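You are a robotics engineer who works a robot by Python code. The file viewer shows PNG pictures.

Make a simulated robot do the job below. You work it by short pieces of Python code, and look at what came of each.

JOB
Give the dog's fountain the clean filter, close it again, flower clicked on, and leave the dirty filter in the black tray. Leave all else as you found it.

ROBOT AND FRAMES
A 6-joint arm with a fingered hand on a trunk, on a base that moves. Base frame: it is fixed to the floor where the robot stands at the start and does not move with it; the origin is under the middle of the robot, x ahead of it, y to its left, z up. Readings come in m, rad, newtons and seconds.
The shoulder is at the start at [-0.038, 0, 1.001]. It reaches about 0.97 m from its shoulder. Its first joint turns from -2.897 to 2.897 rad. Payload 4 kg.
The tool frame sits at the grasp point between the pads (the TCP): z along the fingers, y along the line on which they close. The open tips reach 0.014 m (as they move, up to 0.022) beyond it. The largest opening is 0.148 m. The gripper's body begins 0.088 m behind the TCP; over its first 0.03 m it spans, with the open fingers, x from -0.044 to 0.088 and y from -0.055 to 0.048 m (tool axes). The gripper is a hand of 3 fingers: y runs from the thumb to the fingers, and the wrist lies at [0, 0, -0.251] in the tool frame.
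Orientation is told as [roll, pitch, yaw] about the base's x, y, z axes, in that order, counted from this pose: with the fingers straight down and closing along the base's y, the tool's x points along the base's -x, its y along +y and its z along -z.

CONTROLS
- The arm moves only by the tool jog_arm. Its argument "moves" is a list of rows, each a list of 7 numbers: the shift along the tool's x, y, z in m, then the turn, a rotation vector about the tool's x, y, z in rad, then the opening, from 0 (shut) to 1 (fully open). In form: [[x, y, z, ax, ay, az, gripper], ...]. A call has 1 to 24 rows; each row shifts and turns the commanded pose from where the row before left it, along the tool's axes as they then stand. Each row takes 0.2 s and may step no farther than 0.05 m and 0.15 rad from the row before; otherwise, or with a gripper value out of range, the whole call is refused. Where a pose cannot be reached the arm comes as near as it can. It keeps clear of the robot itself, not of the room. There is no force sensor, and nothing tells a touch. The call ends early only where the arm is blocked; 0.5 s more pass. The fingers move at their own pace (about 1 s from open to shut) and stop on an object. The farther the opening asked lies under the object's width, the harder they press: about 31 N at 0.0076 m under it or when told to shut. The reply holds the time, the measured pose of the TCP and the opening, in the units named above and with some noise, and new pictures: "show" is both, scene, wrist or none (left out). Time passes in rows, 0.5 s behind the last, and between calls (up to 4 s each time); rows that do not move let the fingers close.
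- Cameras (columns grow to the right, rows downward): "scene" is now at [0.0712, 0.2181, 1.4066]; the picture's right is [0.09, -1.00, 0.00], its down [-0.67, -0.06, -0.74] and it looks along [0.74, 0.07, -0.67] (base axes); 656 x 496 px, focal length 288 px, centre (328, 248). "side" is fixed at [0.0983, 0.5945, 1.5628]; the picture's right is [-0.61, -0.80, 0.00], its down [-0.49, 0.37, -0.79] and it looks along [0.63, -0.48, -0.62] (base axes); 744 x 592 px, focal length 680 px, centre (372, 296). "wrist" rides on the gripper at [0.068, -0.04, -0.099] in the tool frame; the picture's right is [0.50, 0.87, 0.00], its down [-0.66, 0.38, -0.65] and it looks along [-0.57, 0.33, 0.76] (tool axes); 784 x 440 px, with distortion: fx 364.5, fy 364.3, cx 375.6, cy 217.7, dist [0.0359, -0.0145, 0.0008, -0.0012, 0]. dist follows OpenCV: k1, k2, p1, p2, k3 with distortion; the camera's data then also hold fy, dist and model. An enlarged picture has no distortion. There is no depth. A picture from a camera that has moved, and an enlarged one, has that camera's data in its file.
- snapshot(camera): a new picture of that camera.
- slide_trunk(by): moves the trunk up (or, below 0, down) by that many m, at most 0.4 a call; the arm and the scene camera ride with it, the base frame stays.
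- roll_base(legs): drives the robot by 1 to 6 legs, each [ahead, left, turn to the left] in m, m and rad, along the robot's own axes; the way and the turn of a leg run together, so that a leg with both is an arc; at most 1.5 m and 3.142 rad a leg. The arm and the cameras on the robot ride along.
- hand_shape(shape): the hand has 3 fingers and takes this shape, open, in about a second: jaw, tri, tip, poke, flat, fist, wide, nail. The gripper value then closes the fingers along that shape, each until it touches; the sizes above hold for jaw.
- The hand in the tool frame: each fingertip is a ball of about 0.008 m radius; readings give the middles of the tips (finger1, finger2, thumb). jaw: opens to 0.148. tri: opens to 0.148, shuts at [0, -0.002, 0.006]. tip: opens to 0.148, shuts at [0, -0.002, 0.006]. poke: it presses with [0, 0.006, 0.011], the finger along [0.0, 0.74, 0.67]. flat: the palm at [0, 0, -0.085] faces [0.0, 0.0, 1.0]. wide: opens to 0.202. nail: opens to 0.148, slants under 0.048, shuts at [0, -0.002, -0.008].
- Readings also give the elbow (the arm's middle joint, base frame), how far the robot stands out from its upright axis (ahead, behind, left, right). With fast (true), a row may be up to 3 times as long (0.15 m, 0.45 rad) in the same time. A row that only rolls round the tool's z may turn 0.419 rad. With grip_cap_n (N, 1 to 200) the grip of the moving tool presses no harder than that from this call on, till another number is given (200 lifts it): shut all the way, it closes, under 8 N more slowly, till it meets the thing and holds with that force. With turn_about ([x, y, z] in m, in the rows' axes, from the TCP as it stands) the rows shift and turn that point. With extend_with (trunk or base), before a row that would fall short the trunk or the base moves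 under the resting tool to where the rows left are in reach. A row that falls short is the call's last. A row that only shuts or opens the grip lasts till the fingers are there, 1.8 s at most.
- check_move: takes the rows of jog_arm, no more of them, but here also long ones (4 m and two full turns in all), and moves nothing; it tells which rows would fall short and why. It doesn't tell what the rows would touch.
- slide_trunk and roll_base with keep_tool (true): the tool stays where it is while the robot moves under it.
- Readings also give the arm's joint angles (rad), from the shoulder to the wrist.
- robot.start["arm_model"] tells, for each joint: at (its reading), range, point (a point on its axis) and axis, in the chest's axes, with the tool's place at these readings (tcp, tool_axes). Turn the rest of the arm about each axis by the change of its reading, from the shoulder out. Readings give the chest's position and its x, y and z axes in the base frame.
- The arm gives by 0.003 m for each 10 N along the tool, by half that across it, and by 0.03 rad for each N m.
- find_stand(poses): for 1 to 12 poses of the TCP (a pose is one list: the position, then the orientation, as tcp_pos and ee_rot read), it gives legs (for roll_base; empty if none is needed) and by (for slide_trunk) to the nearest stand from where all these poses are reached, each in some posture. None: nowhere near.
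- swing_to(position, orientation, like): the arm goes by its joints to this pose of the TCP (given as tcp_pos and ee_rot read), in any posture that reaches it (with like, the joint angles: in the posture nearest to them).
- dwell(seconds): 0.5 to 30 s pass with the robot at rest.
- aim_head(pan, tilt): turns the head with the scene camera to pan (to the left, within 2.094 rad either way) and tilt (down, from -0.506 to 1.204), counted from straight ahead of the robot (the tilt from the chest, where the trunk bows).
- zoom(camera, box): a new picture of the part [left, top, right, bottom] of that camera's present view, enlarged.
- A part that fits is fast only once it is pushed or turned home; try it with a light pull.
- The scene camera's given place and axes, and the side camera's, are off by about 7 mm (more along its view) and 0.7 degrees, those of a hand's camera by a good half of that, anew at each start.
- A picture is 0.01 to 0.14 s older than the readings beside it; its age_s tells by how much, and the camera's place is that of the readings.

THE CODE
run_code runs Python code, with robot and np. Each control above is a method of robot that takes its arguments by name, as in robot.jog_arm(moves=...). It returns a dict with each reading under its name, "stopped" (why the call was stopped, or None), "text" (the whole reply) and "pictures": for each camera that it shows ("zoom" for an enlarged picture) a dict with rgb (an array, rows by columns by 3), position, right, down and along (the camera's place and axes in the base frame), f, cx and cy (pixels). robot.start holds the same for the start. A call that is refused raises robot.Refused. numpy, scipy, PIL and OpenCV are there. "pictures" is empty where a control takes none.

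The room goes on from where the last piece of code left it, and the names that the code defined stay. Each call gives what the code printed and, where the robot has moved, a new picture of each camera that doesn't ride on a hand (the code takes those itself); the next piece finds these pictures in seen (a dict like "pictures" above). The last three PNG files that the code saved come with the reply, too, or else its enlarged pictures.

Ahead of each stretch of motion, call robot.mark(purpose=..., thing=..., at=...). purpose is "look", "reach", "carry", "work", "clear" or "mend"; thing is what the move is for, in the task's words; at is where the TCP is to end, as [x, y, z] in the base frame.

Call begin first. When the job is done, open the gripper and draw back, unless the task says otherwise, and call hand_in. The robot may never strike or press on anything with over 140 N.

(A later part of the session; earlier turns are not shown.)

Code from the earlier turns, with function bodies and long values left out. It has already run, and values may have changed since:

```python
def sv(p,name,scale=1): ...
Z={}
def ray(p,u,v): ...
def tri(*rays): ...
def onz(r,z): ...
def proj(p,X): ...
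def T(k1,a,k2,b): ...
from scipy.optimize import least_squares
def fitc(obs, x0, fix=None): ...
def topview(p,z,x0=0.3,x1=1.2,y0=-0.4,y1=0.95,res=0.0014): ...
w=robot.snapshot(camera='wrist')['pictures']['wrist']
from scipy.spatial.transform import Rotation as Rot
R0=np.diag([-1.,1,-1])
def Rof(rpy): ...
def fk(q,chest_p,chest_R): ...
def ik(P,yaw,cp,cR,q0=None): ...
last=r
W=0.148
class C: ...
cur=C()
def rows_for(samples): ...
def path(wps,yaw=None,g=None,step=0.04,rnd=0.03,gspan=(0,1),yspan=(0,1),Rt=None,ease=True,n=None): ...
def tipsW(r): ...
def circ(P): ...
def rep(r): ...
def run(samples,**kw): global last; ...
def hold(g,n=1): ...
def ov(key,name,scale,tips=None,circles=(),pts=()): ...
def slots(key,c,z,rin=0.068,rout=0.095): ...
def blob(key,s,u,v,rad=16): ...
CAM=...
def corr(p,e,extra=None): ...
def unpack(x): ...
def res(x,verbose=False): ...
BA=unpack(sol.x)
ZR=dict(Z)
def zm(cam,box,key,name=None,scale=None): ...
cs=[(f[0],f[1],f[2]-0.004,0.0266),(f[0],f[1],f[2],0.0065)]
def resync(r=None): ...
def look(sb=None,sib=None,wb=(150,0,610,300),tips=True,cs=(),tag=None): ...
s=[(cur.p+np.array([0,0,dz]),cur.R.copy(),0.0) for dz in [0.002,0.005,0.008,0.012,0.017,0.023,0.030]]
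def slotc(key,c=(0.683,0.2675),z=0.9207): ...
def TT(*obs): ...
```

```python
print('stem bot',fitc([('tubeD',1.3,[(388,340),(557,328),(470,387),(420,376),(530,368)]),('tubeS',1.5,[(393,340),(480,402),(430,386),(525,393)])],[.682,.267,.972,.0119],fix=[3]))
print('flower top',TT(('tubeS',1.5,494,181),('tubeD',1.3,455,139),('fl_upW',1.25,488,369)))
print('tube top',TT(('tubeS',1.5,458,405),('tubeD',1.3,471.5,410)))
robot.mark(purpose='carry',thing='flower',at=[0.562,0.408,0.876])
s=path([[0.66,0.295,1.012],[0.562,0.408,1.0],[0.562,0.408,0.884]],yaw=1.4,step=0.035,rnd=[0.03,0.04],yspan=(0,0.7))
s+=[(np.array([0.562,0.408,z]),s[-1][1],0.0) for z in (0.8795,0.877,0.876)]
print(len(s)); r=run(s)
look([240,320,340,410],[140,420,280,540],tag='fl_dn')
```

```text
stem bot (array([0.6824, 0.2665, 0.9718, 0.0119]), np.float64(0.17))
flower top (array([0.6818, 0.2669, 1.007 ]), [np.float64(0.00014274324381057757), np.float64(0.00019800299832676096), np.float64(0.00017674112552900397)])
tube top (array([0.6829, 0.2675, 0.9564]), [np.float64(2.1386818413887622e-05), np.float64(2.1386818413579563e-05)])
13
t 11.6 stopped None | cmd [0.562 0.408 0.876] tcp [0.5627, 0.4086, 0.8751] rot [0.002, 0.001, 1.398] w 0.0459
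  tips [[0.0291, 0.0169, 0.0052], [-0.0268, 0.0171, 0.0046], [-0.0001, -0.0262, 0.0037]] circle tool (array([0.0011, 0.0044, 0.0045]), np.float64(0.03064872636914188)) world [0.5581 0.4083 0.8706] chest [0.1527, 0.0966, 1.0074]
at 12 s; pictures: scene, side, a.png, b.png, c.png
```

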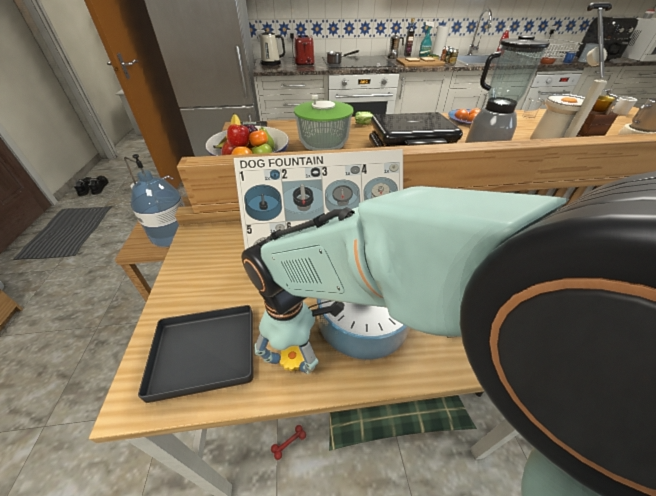

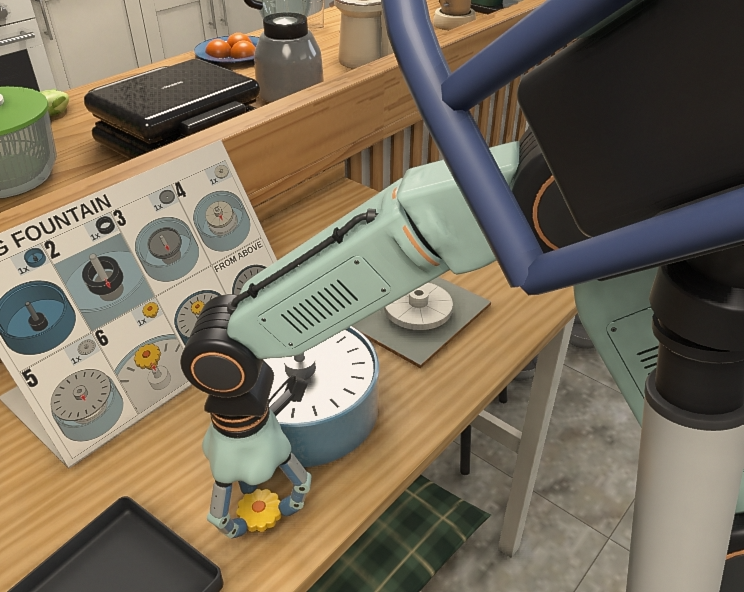

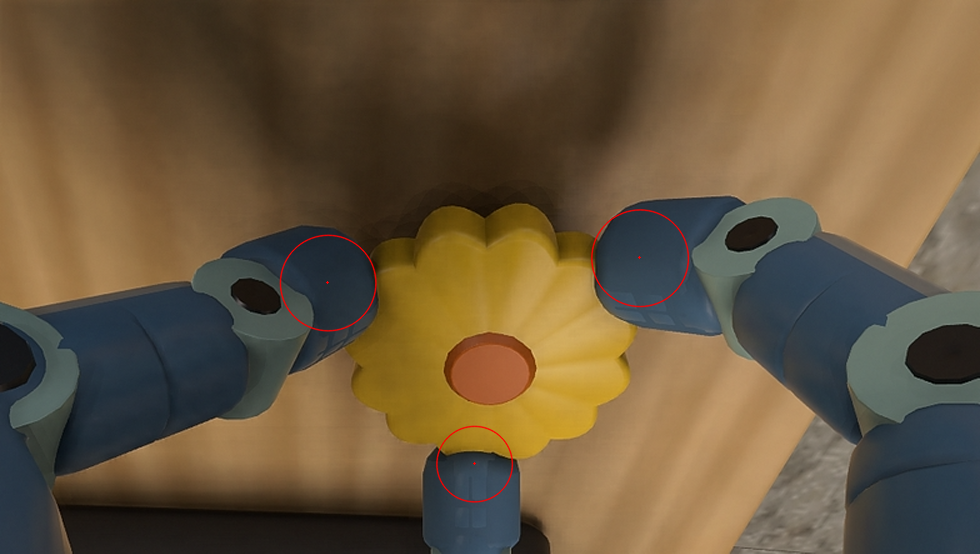

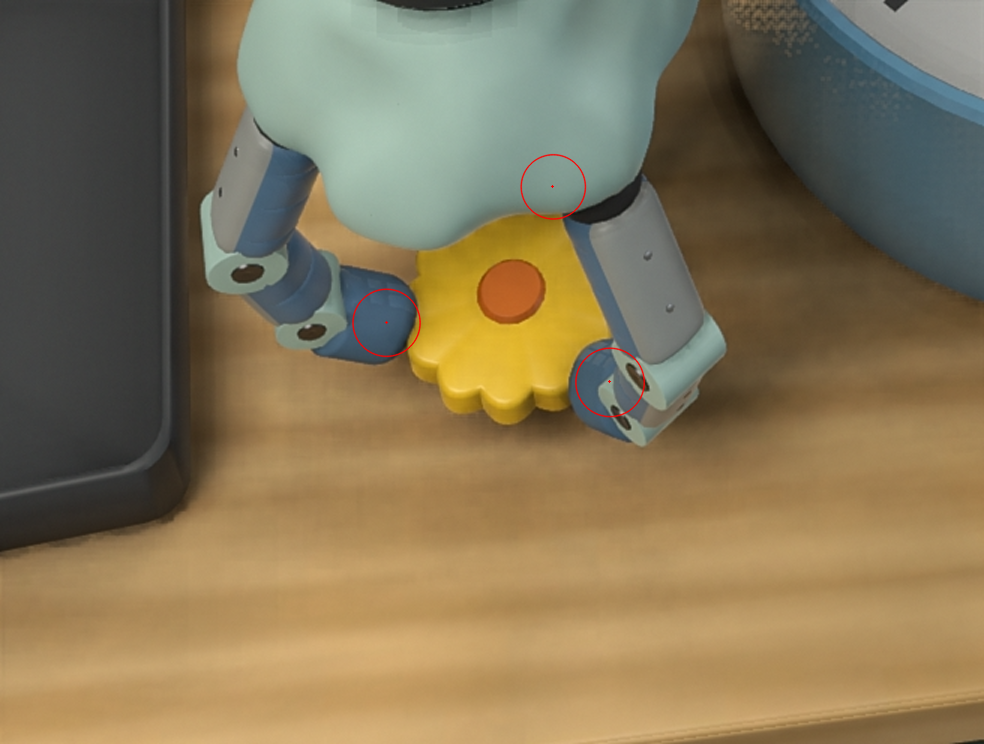

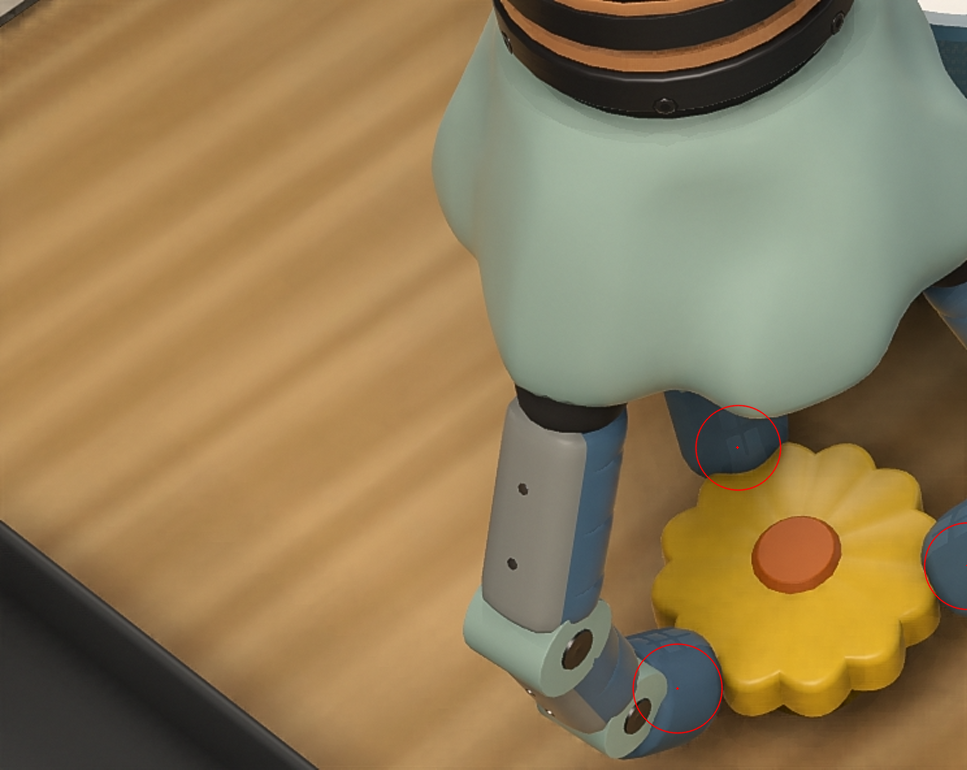

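```python
print(TT(('fl_dnW',1.25,490,371),('fl_dnS',1.5,511,290),('fl_dnD',1.3,796,550)))
print(TT(('fl_dnS',1.5,511,290),('fl_dnD',1.3,796,550)))
for k in ['w2','fl_gripW','fl_upW','fl_dnW']:
    p=ZR[k]; M=np.array([p['right'],p['down'],p['along']]).T
    if k=='w2':
        p0=robot.start; Rt0=Rof([0,0,0]); w_=w; M0=np.array([w['right'],w['down'],w['along']]).T
    print(k,p['position'])
# camera in tool frame (nominal)
Mt=np.array([[0.5,0.866,0],[-0.655,0.378,-0.654],[-0.567,0.327,0.756]]).T; Mt=Rot.from_matrix(Mt).as_matrix(); ct=np.array([0.0684,-0.0395,-0.0995])
def tcp_from_cam(p):
    M=np.array([p['right'],p['down'],p['along']]).T; R=M@Mt.T
    return np.array(p['position'])-R@ct, Rot.from_matrix(R@R0.T).as_euler('xyz')
print(tcp_from_cam(w))
for k in ['w1','w2','fl_gripW','fl_upW','fl_dnW']: print(k,tcp_from_cam(ZR[k]))
```

```text
(array([0.558 , 0.4084, 0.8772]), [np.float64(0.00011696681613847831), np.float64(0.00030766870923206336), np.float64(0.00026236901853997276)])
(array([0.5574, 0.4085, 0.8782]), [np.float64(0.00017468288147695003), np.float64(0.0001746828814770786)])
w2 [0.6907 0.1912 1.1185]
fl_gripW [0.6775 0.1879 1.0749]
fl_upW [0.6764 0.1871 1.1059]
fl_dnW [0.5892 0.3349 0.9758]
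(array([ 0.3453, -0.0162,  1.0391]), array([-0.0012,  0.0001, -0.0009]))
w1 (array([0.5637, 0.0798, 1.0377]), array([-0.0006,  0.0014, -0.0005]))
w2 (array([0.6858, 0.2697, 1.0187]), array([0.002 , 0.0051, 1.1038]))
fl_gripW (array([0.6865, 0.2663, 0.9753]), array([-0.0033, -0.0006,  0.9366]))
fl_upW (array([0.6852, 0.2655, 1.0063]), array([-0.0018, -0.0001,  0.9373]))
fl_dnW (array([0.562 , 0.4088, 0.8761]), array([-0.0007,  0.0025,  1.3984]))
at 12 s; pictures: none, as the robot has not moved
```

```python
AX=np.array([0.6828,0.2676])
robot.mark(purpose='clear',thing='flower',at=[0.562,0.408,0.92])
s=[(cur.p.copy(),cur.R.copy(),g/W) for g in (0.05,0.06,0.068)]
s+=[(cur.p+np.array([-0.001,0,dz]),cur.R.copy(),0.068/W) for dz in (0.006,0.02,0.044)]
r=run(s)
robot.mark(purpose='reach',thing='fountain lid',at=[AX[0],AX[1],0.9375])
s=path([[0.561,0.408,0.995],[AX[0],AX[1],0.995],[AX[0],AX[1],0.9375]],yaw=1.0,g=0.062/W,step=0.035,rnd=[0.04,0.025],yspan=(0.1,0.8))
r=run(s)
look([330,262,405,322],[240,315,360,410],tag='lid_pre',cs=[(AX[0],AX[1],0.941,0.021)])
```

```text
t 14.1 stopped None | cmd [0.561 0.408 0.92 ] tcp [0.5604, 0.4084, 0.9199] rot [0.001, 0.001, 1.398] w 0.0681
  tips [[0.0358, 0.0205, 0.0065], [-0.0366, 0.0205, 0.0063], [-0.0003, -0.0408, 0.0058]] circle tool (array([-0.0004,  0.0005,  0.0062]), np.float64(0.04133878326844734)) world [0.5599 0.4089 0.9137] chest [0.1529, 0.0967, 1.0073]
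t 16.6 stopped None | cmd [0.6828 0.2676 0.9375] tcp [0.681, 0.2666, 0.9373] rot [-0.004, 0.002, 0.999] w 0.0616
  tips [[0.0339, 0.0188, 0.006], [-0.0329, 0.0195, 0.0065], [0.0003, -0.0389, 0.0054]] circle tool (array([ 0.0003, -0.0003,  0.006 ]), np.float64(0.03863502496143692)) world [0.6811 0.2662 0.9313] chest [0.1528, 0.0967, 1.0073]
at 17 s; pictures: scene, side, a.png, b.png, c.png
```

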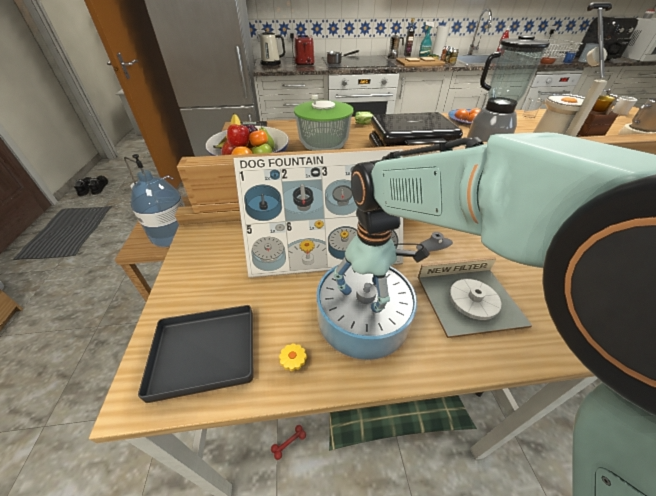

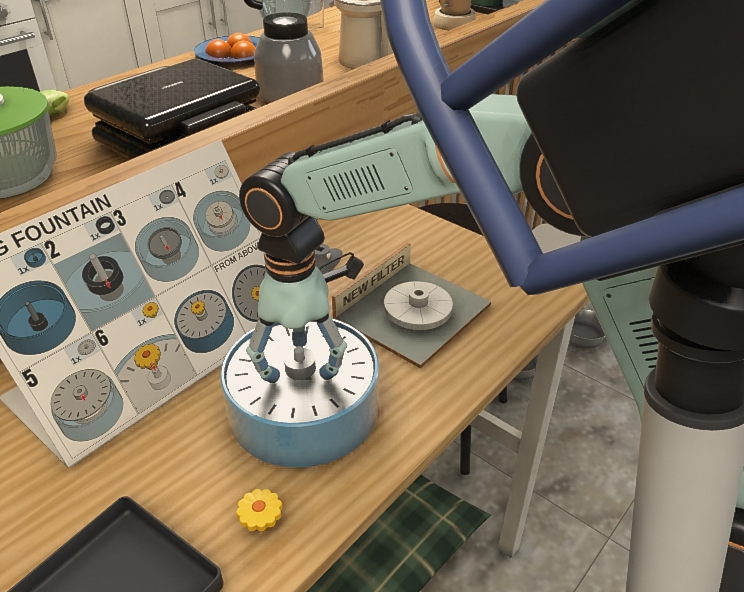

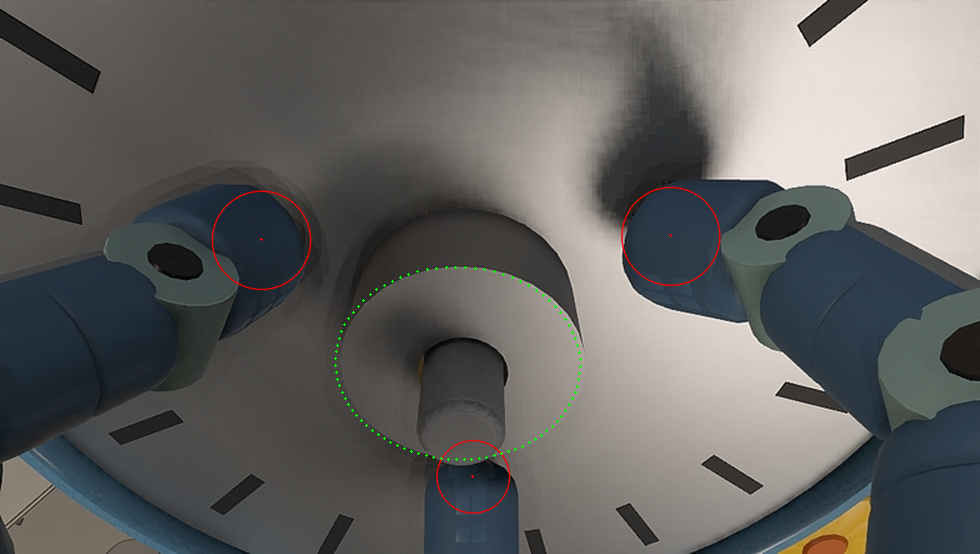

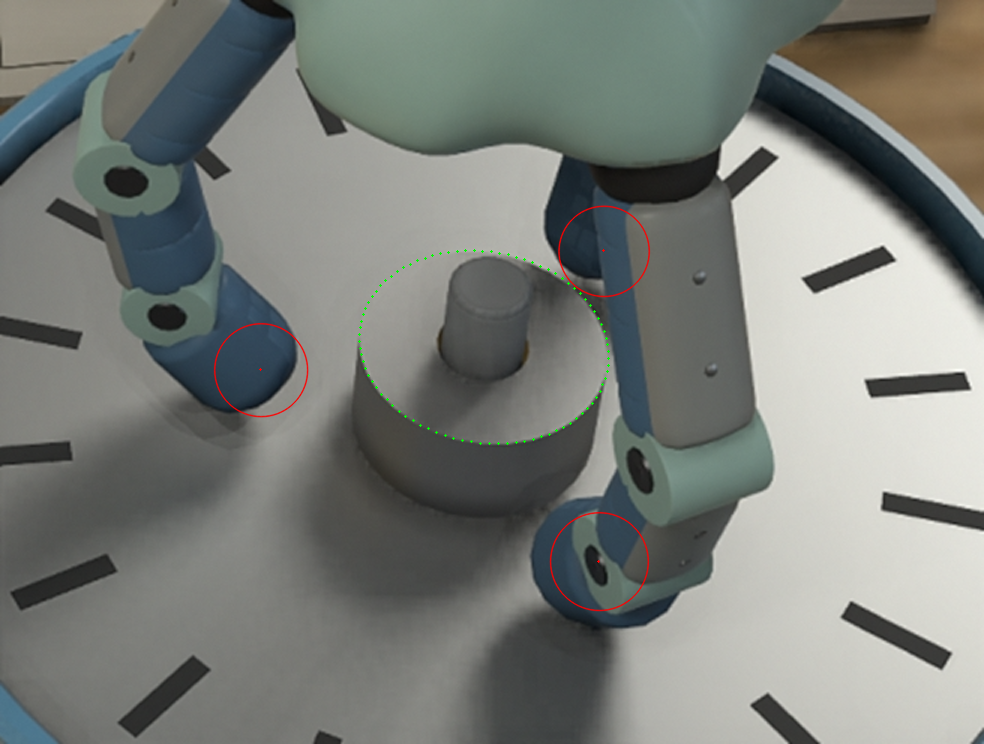

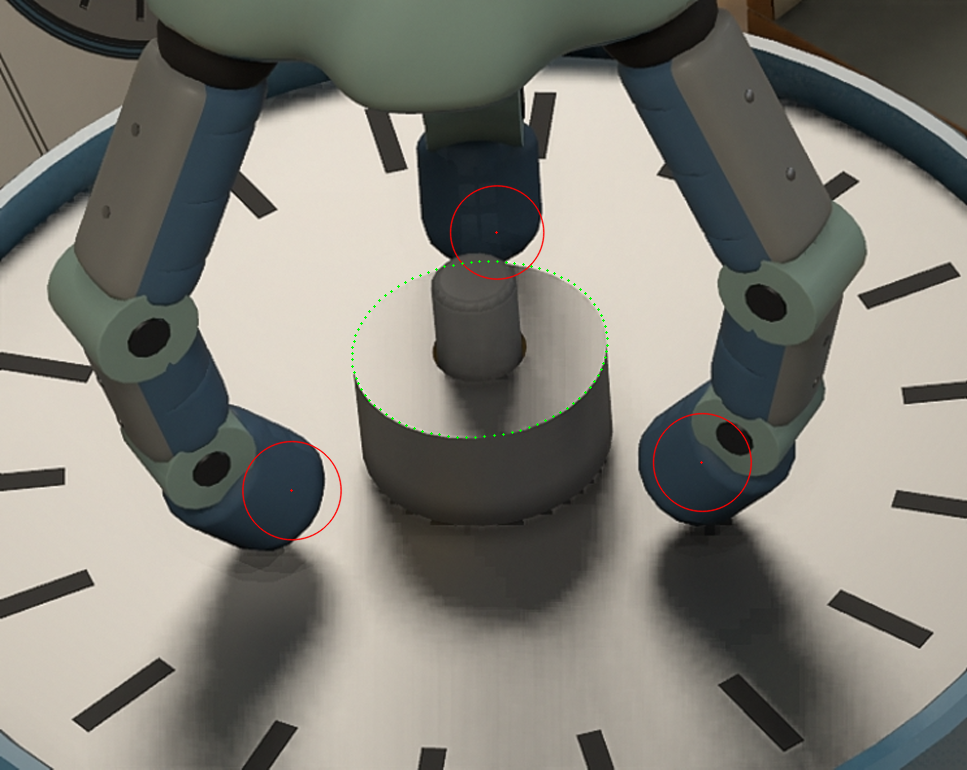

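```python
robot.mark(purpose='carry',thing='fountain lid',at=[0.725,-0.205,0.865])
cur_p0=cur.p.copy()
s=[(cur.p+np.array([0.0005,0.0003,0]),cur.R.copy(),0.0)]
r=run(s,grip_cap_n=25)
s=[(cur.p+np.array([0,0,dz]),cur.R.copy(),0.0) for dz in (0.003,0.009,0.017,0.026,0.036,0.048,0.06)]
r=run(s)
look([305,225,430,360],[205,260,400,470],wb=(0,0,784,440),tag='lid_up')
```

```text
t 19.0 stopped None | cmd [0.6833 0.2679 0.9375] tcp [0.6813, 0.2667, 0.9378] rot [-0.004, 0.002, 0.999] w 0.037
  tips [[0.0221, 0.0127, 0.0061], [-0.0211, 0.0115, 0.0053], [0.0001, -0.0263, 0.0054]] circle tool (array([ 0.0009, -0.001 ,  0.0056]), np.float64(0.025285369525964295)) world [0.6817 0.2654 0.9322] chest [0.1529, 0.0967, 1.0073]
t 21.6 stopped None | cmd [0.6833 0.2679 0.9975] tcp [0.6828, 0.2684, 0.9982] rot [-0.004, 0.002, 0.999] w 0.0363
  tips [[0.0221, 0.0127, 0.0061], [-0.019, 0.0121, 0.0049], [0.0001, -0.0251, 0.0054]] circle tool (array([ 0.0017, -0.0008,  0.0055]), np.float64(0.024401751297724136)) world [0.6825 0.2665 0.9927] chest [0.153, 0.0967, 1.0073]
at 22 s; pictures: scene, side, a.png, b.png, c.png
```

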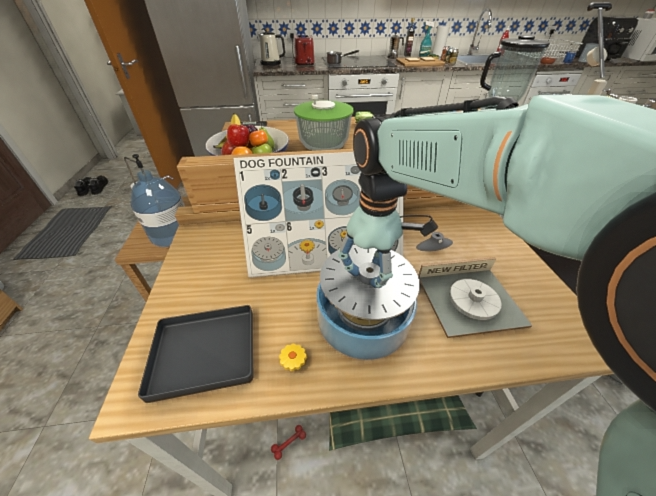

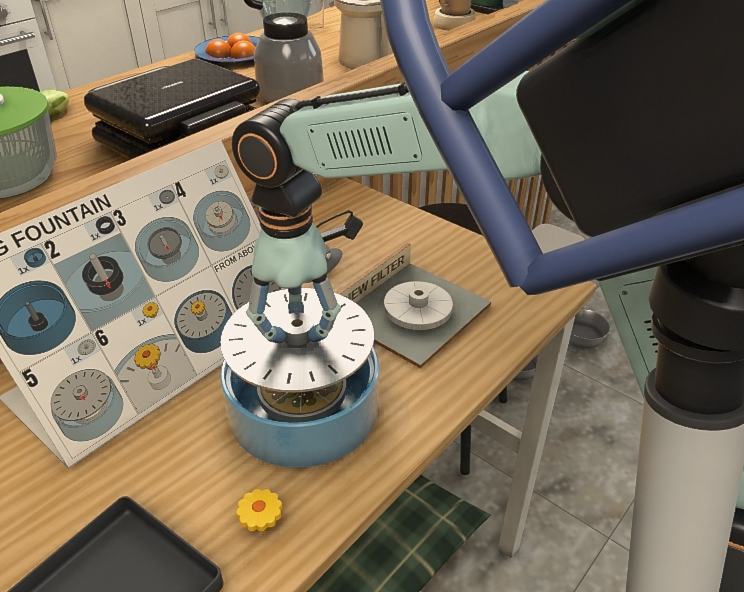

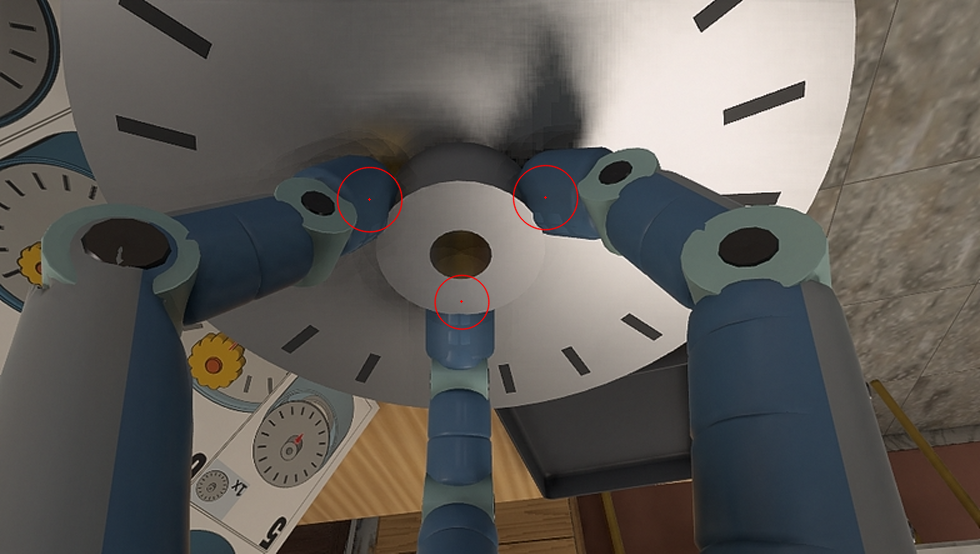

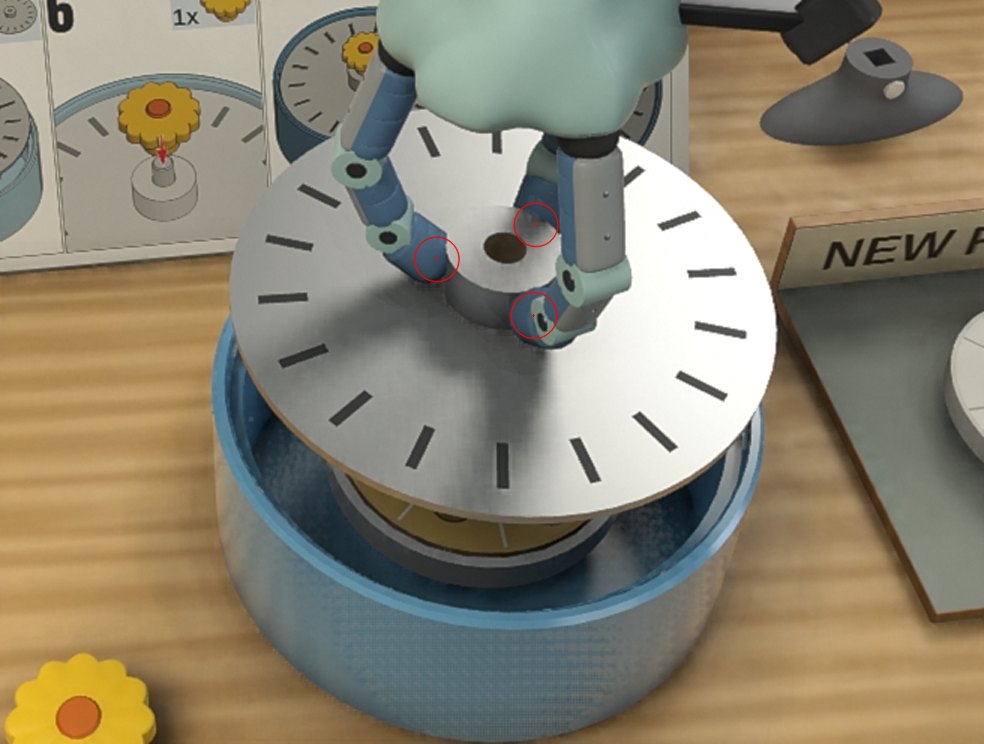

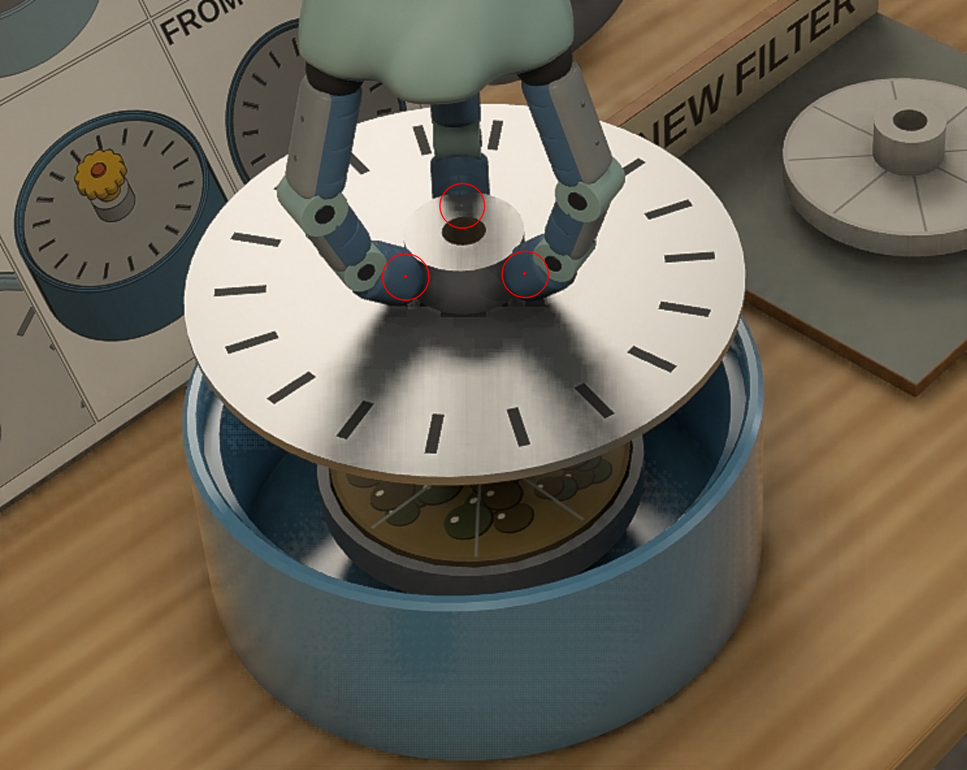

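```python
def fit_lid(keys,c,z):
    obs=[(k,t[0],t[2]) for k in keys for t in slots(k,np.array(c),z)]
    ph=np.angle(np.mean([np.exp(1j*np.radians(a)*18) for _,a,_ in obs]))/18
    def f(x):
        Rm=Rot.from_rotvec([x[3],x[4],0]).as_matrix(); out=[]
        for k,a,uv in obs:
            an=np.radians(round((a-np.degrees(ph))/20)*20)+x[5]
            out+=list(proj(Z[k],x[:3]+Rm@np.array([0.0789*np.cos(an),0.0789*np.sin(an),0]))-uv)
        return np.array(out)
    s=least_squares(f,[c[0],c[1],z,0,0,ph],loss='soft_l1',f_scale=0.5,x_scale=0.001); return s.x,len(obs),np.median(np.abs(s.fun))
print('rest',fit_lid(['si_fc','sc1_fc'],AX,0.9207))
print('up',fit_lid(['lid_upS','lid_upD'],AX,0.981))
print(tcp_from_cam(ZR['lid_upW']))
Z['hand0sc']=corr(ZR['hand0s'],BA['side'])
print('corner',onz(ray(Z['hand0sc'],493/1.3,270/1.3),0.843),onz(ray(Z['hand0sc'],0/1.3,62/1.3),0.843),onz(ray(Z['hand0sc'],0/1.3,735/1.3),0.843))
```

```text
rest (array([0.6827, 0.2677, 0.9208, 0.0005, 0.0006, 0.0118]), 32, np.float64(0.06677804686638922))
up (array([ 0.6818,  0.2673,  0.9826,  0.0081, -0.0059, -0.0009]), 27, np.float64(0.07364968314954012))
(array([0.6825, 0.2672, 0.9979]), array([-0.0057,  0.0049,  1.0019]))
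corner [ 0.6179 -0.2979  0.843 ] [ 0.9409 -0.2264  0.843 ] [0.5353 0.1371 0.843 ]
at 22 s; pictures: none, as the robot has not moved
```

```python
LB=np.array([0.726,-0.2124])
robot.mark(purpose='carry',thing='fountain lid',at=[LB[0],LB[1],0.862])
s=path([[0.70,0.08,1.0],[LB[0],LB[1],0.965],[LB[0],LB[1],0.872]],yaw=0.35,step=0.04,rnd=[0.08,0.05],yspan=(0,0.8))
s+=[(np.array([LB[0],LB[1],z]),s[-1][1],0.0) for z in (0.866,0.8635,0.862)]
print(len(s)); r=run(s)
look([490,250,656,375],[440,200,600,330],wb=(0,0,784,440),tag='lid_dn')
```

```text
19
t 25.9 stopped None | cmd [ 0.726  -0.2124  0.862 ] tcp [0.7256, -0.2122, 0.8625] rot [-0.003, 0.005, 0.351] w 0.036
  tips [[0.0221, 0.0127, 0.0061], [-0.019, 0.0121, 0.0049], [0.0002, -0.024, 0.0055]] circle tool (array([ 0.0017, -0.    ,  0.0055]), np.float64(0.02401920286022338)) world [ 0.724  -0.2128  0.857 ] chest [0.153, 0.0966, 1.0073]
at 26 s; pictures: scene, side, a.png, b.png, c.png
```

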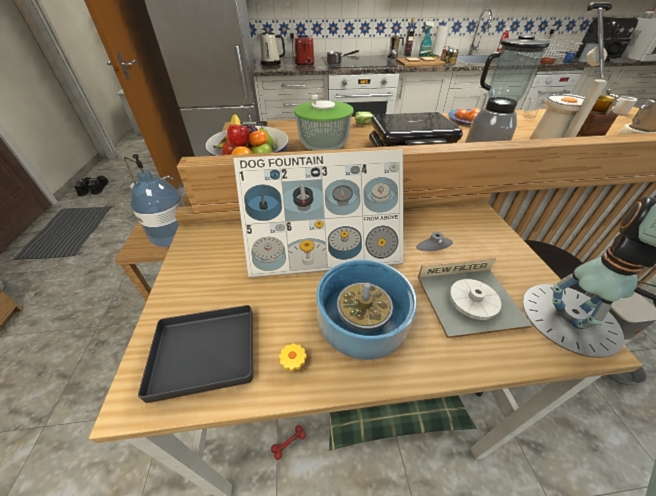

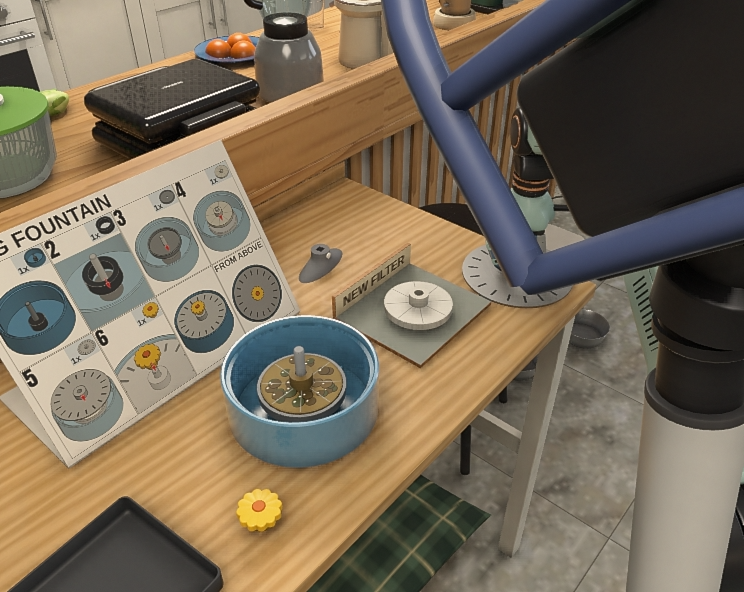

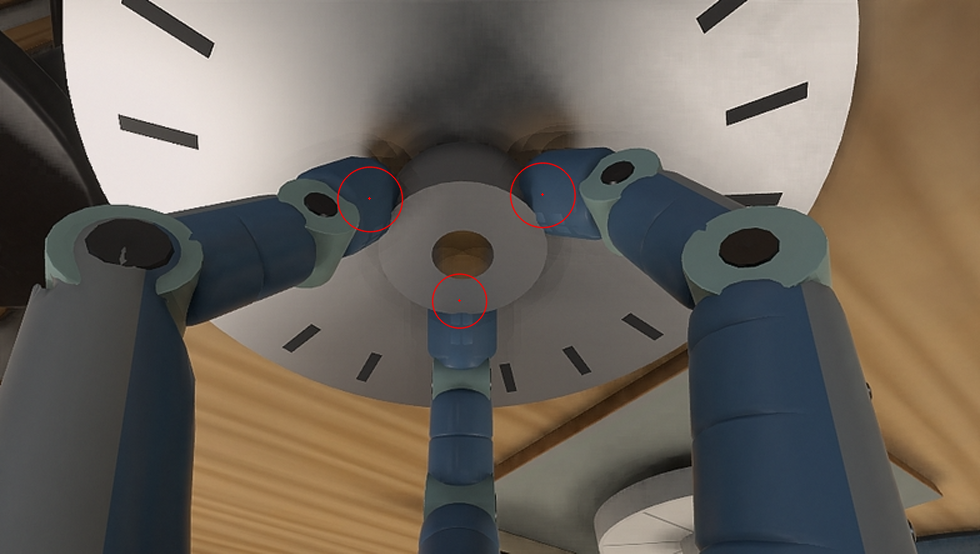

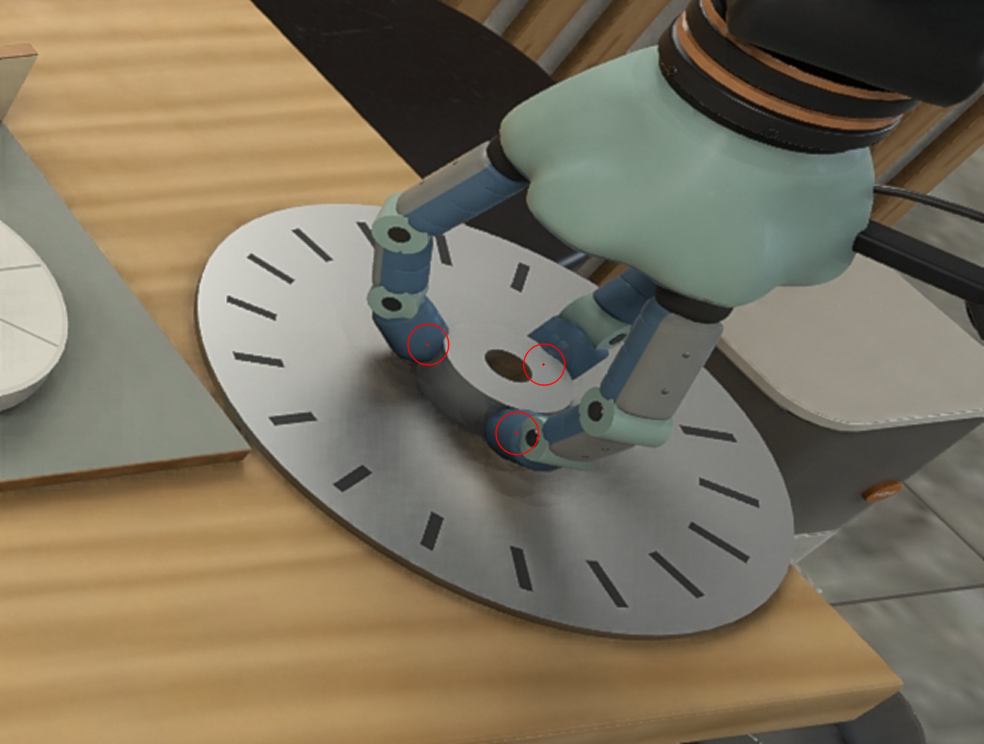

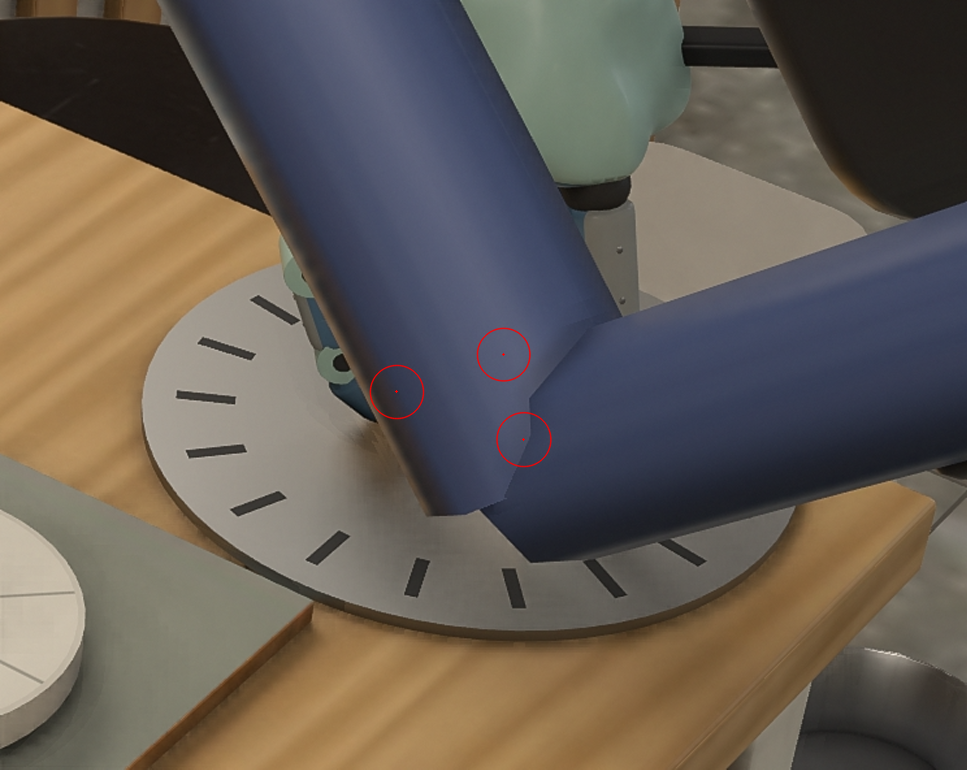

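```python
print('lid',fit_lid(['lid_dnS','lid_dnD'],LB,0.847))
print(tcp_from_cam(ZR['lid_dnW']))
zm('scene',[312,255,422,360],'inS','b.png'); zm('side',[215,310,390,450],'inD','c.png')
zm('scene',[335,275,398,335],'inS2','a.png')
```

```text
lid (array([ 0.7237, -0.2113,  0.8468, -0.0035, -0.0017,  0.0448]), 25, np.float64(0.19346052083697884))
(array([ 0.7246, -0.2119,  0.8619]), array([-0.0022,  0.0081,  0.3511]))
at 26 s; pictures: b.png, c.png, a.png
```

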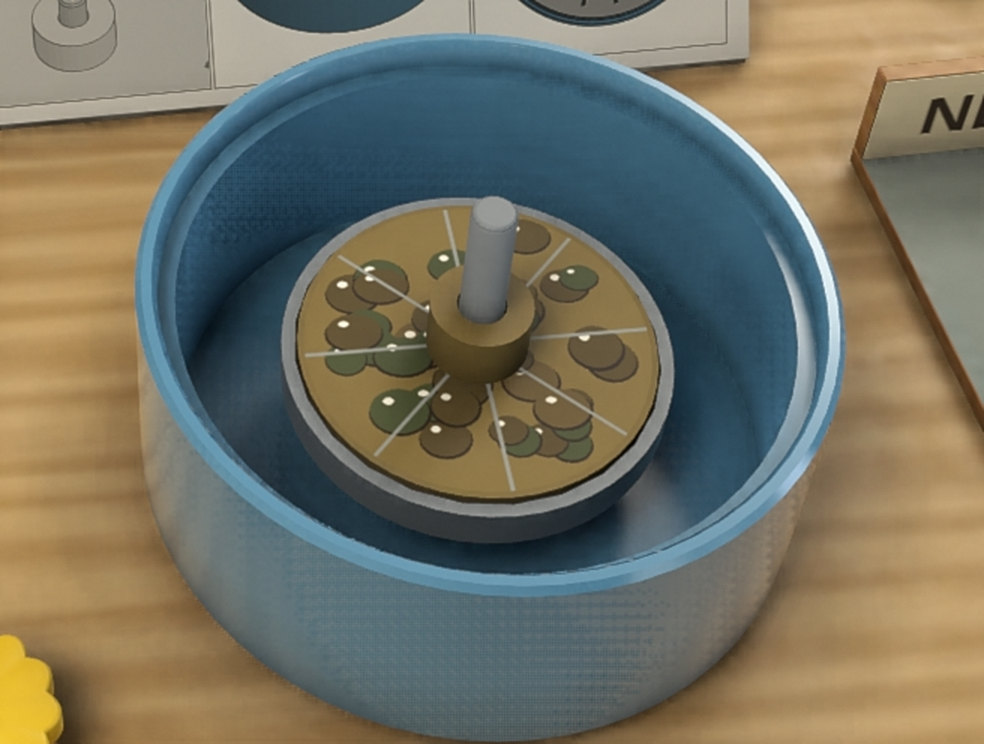

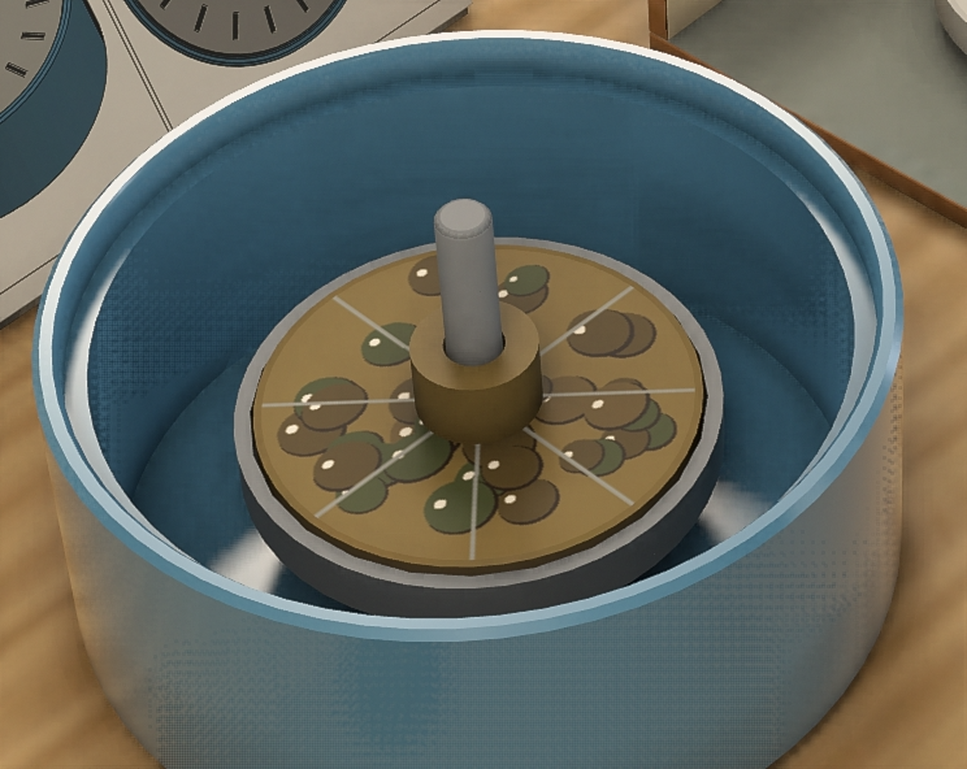

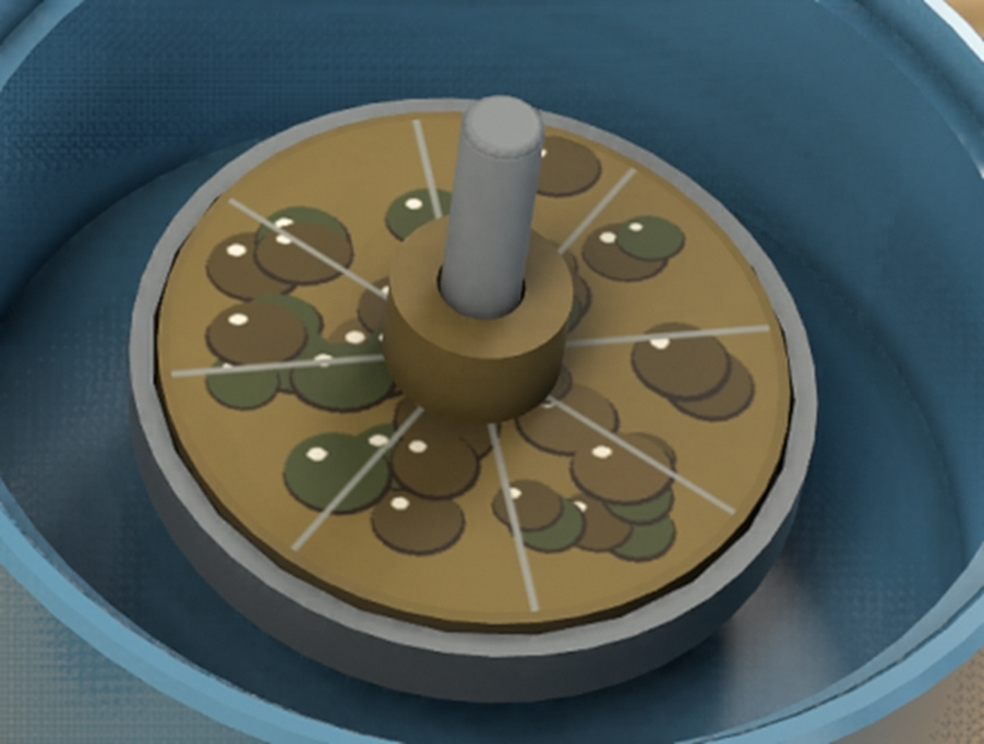

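```python
prs=[((535,611),(633,504)),((293,549),(472,559)),((172,374),(316,516)),((230,200),(262,405)),((416,121),(333,297)),((769,328),(632,289)),((734,512),(695,391))]
PP=np.array([TT(('inS2',1.5,*a),('inD',1.3,*b))[0] for a,b in prs]); print(PP, PP[:,2].mean())
print(least_squares(lambda x:np.hypot(PP[:,0]-x[0],PP[:,1]-x[1])-x[2],[.68,.27,.05]).x)
print('hub top',fitc([('inS2',1.5,[(390,280),(573,295),(485,358),(430,342),(540,345)]),('inD',1.3,[(410,347),(539,342),(475,389),(435,380),(515,378)])],[.683,.267,.915,.016]))
print('tube top',TT(('inS2',1.5,503,121),('inD',1.3,463,215)))
print('holder rim',fitc([('inS2',1.5,[(131,340),(817,400),(440,98),(510,656),(250,562),(730,580)]),('inD',1.3,[(234,430),(723,400),(470,588),(320,550),(640,535),(560,245)])],[.683,.267,.895,.06]))
# tray floor/corners
print('tray',TT(('sc_tc',1.5,808,133),('si_tc',1.3,505,385)),TT(('sc_tc',1.5,797,482),('si_tc',1.3,885,680)))
for uv in [(220,205),(108,580)]: print(onz(ray(Z['sc_tc'],uv[0]/1.5,uv[1]/1.5),0.871))
```

```text
[[0.6296 0.2575 0.8954]
 [0.638  0.2982 0.8956]
 [0.6725 0.3206 0.8955]
 [0.713  0.3122 0.8951]
 [0.736  0.278  0.8945]
 [0.6935 0.2143 0.8933]
 [0.6528 0.2231 0.8943]] 0.8948103867868485
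[0.6828 0.2676 0.0541]
hub top (array([0.6819, 0.2678, 0.9149, 0.0158]), np.float64(0.17))
tube top (array([0.6824, 0.2679, 0.9574]), [np.float64(0.00014550290508871677), np.float64(0.00014550290508865202)])
holder rim (array([0.6834, 0.2673, 0.8921, 0.0606]), np.float64(0.47))
tray (array([0.6677, 0.528 , 0.8742]), [np.float64(3.5685194031479145e-05), np.float64(3.568519403137865e-05)]) (array([0.5154, 0.4818, 0.8715]), [np.float64(0.001364042058748448), np.float64(0.0013640420587484373)])
[0.6171 0.7169 0.871 ]
[0.4602 0.6686 0.871 ]
at 26 s; pictures: none, as the robot has not moved
```

```python
robot.mark(purpose='clear',thing='fountain lid',at=[LB[0],LB[1],0.90])
s=[(cur.p.copy(),cur.R.copy(),g/W) for g in (0.045,0.056)]
s+=[(cur.p+np.array([0,0,dz]),cur.R.copy(),0.06/W) for dz in (0.002,0.014,0.038)]
r=run(s)
robot.mark(purpose='reach',thing='dirty filter',at=[AX[0],AX[1],0.9125])
s=path([[LB[0]-0.004,LB[1]+0.04,0.96],[0.70,0.10,0.995],[AX[0],AX[1],0.995],[AX[0],AX[1],0.925]],yaw=1.0,g=0.054/W,step=0.042,rnd=[0.04,0.06,0.025],yspan=(0.05,0.8))
s+=[(np.array([AX[0]+0.0005,AX[1]+0.0003,z]),s[-1][1],s[-1][2]) for z in (0.916,0.9125)]
print(len(s)); r=run(s)
look([330,268,405,328],[240,325,360,420],tag='df_pre',cs=[(AX[0],AX[1],0.9145,0.016)])
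```

```text
t 28.4 stopped None | cmd [ 0.726  -0.2124  0.9   ] tcp [0.725, -0.2114, 0.9007] rot [0.002, -0.001, 0.352] w 0.0588
  tips [[0.0324, 0.0186, 0.0061], [-0.033, 0.0193, 0.0056], [0.0003, -0.0384, 0.0065]] circle tool (array([-0.0005, -0.0004,  0.0061]), np.float64(0.03800182877752119)) world [ 0.7256 -0.2116  0.8946] chest [0.1529, 0.0966, 1.0073]
17
t 32.0 stopped None | cmd [0.6833 0.2679 0.9125] tcp [0.6812, 0.2686, 0.9127] rot [0.002, -0.002, 1.0] w 0.0546
  tips [[0.0309, 0.0184, 0.0056], [-0.0307, 0.0169, 0.0062], [0.0003, -0.0346, 0.0061]] circle tool (array([0.0005, 0.0006, 0.006 ]), np.float64(0.03521013915576405)) world [0.6804 0.2685 0.9067] chest [0.1529, 0.0967, 1.0073]
at 32 s; pictures: scene, side, a.png, b.png, c.png
```

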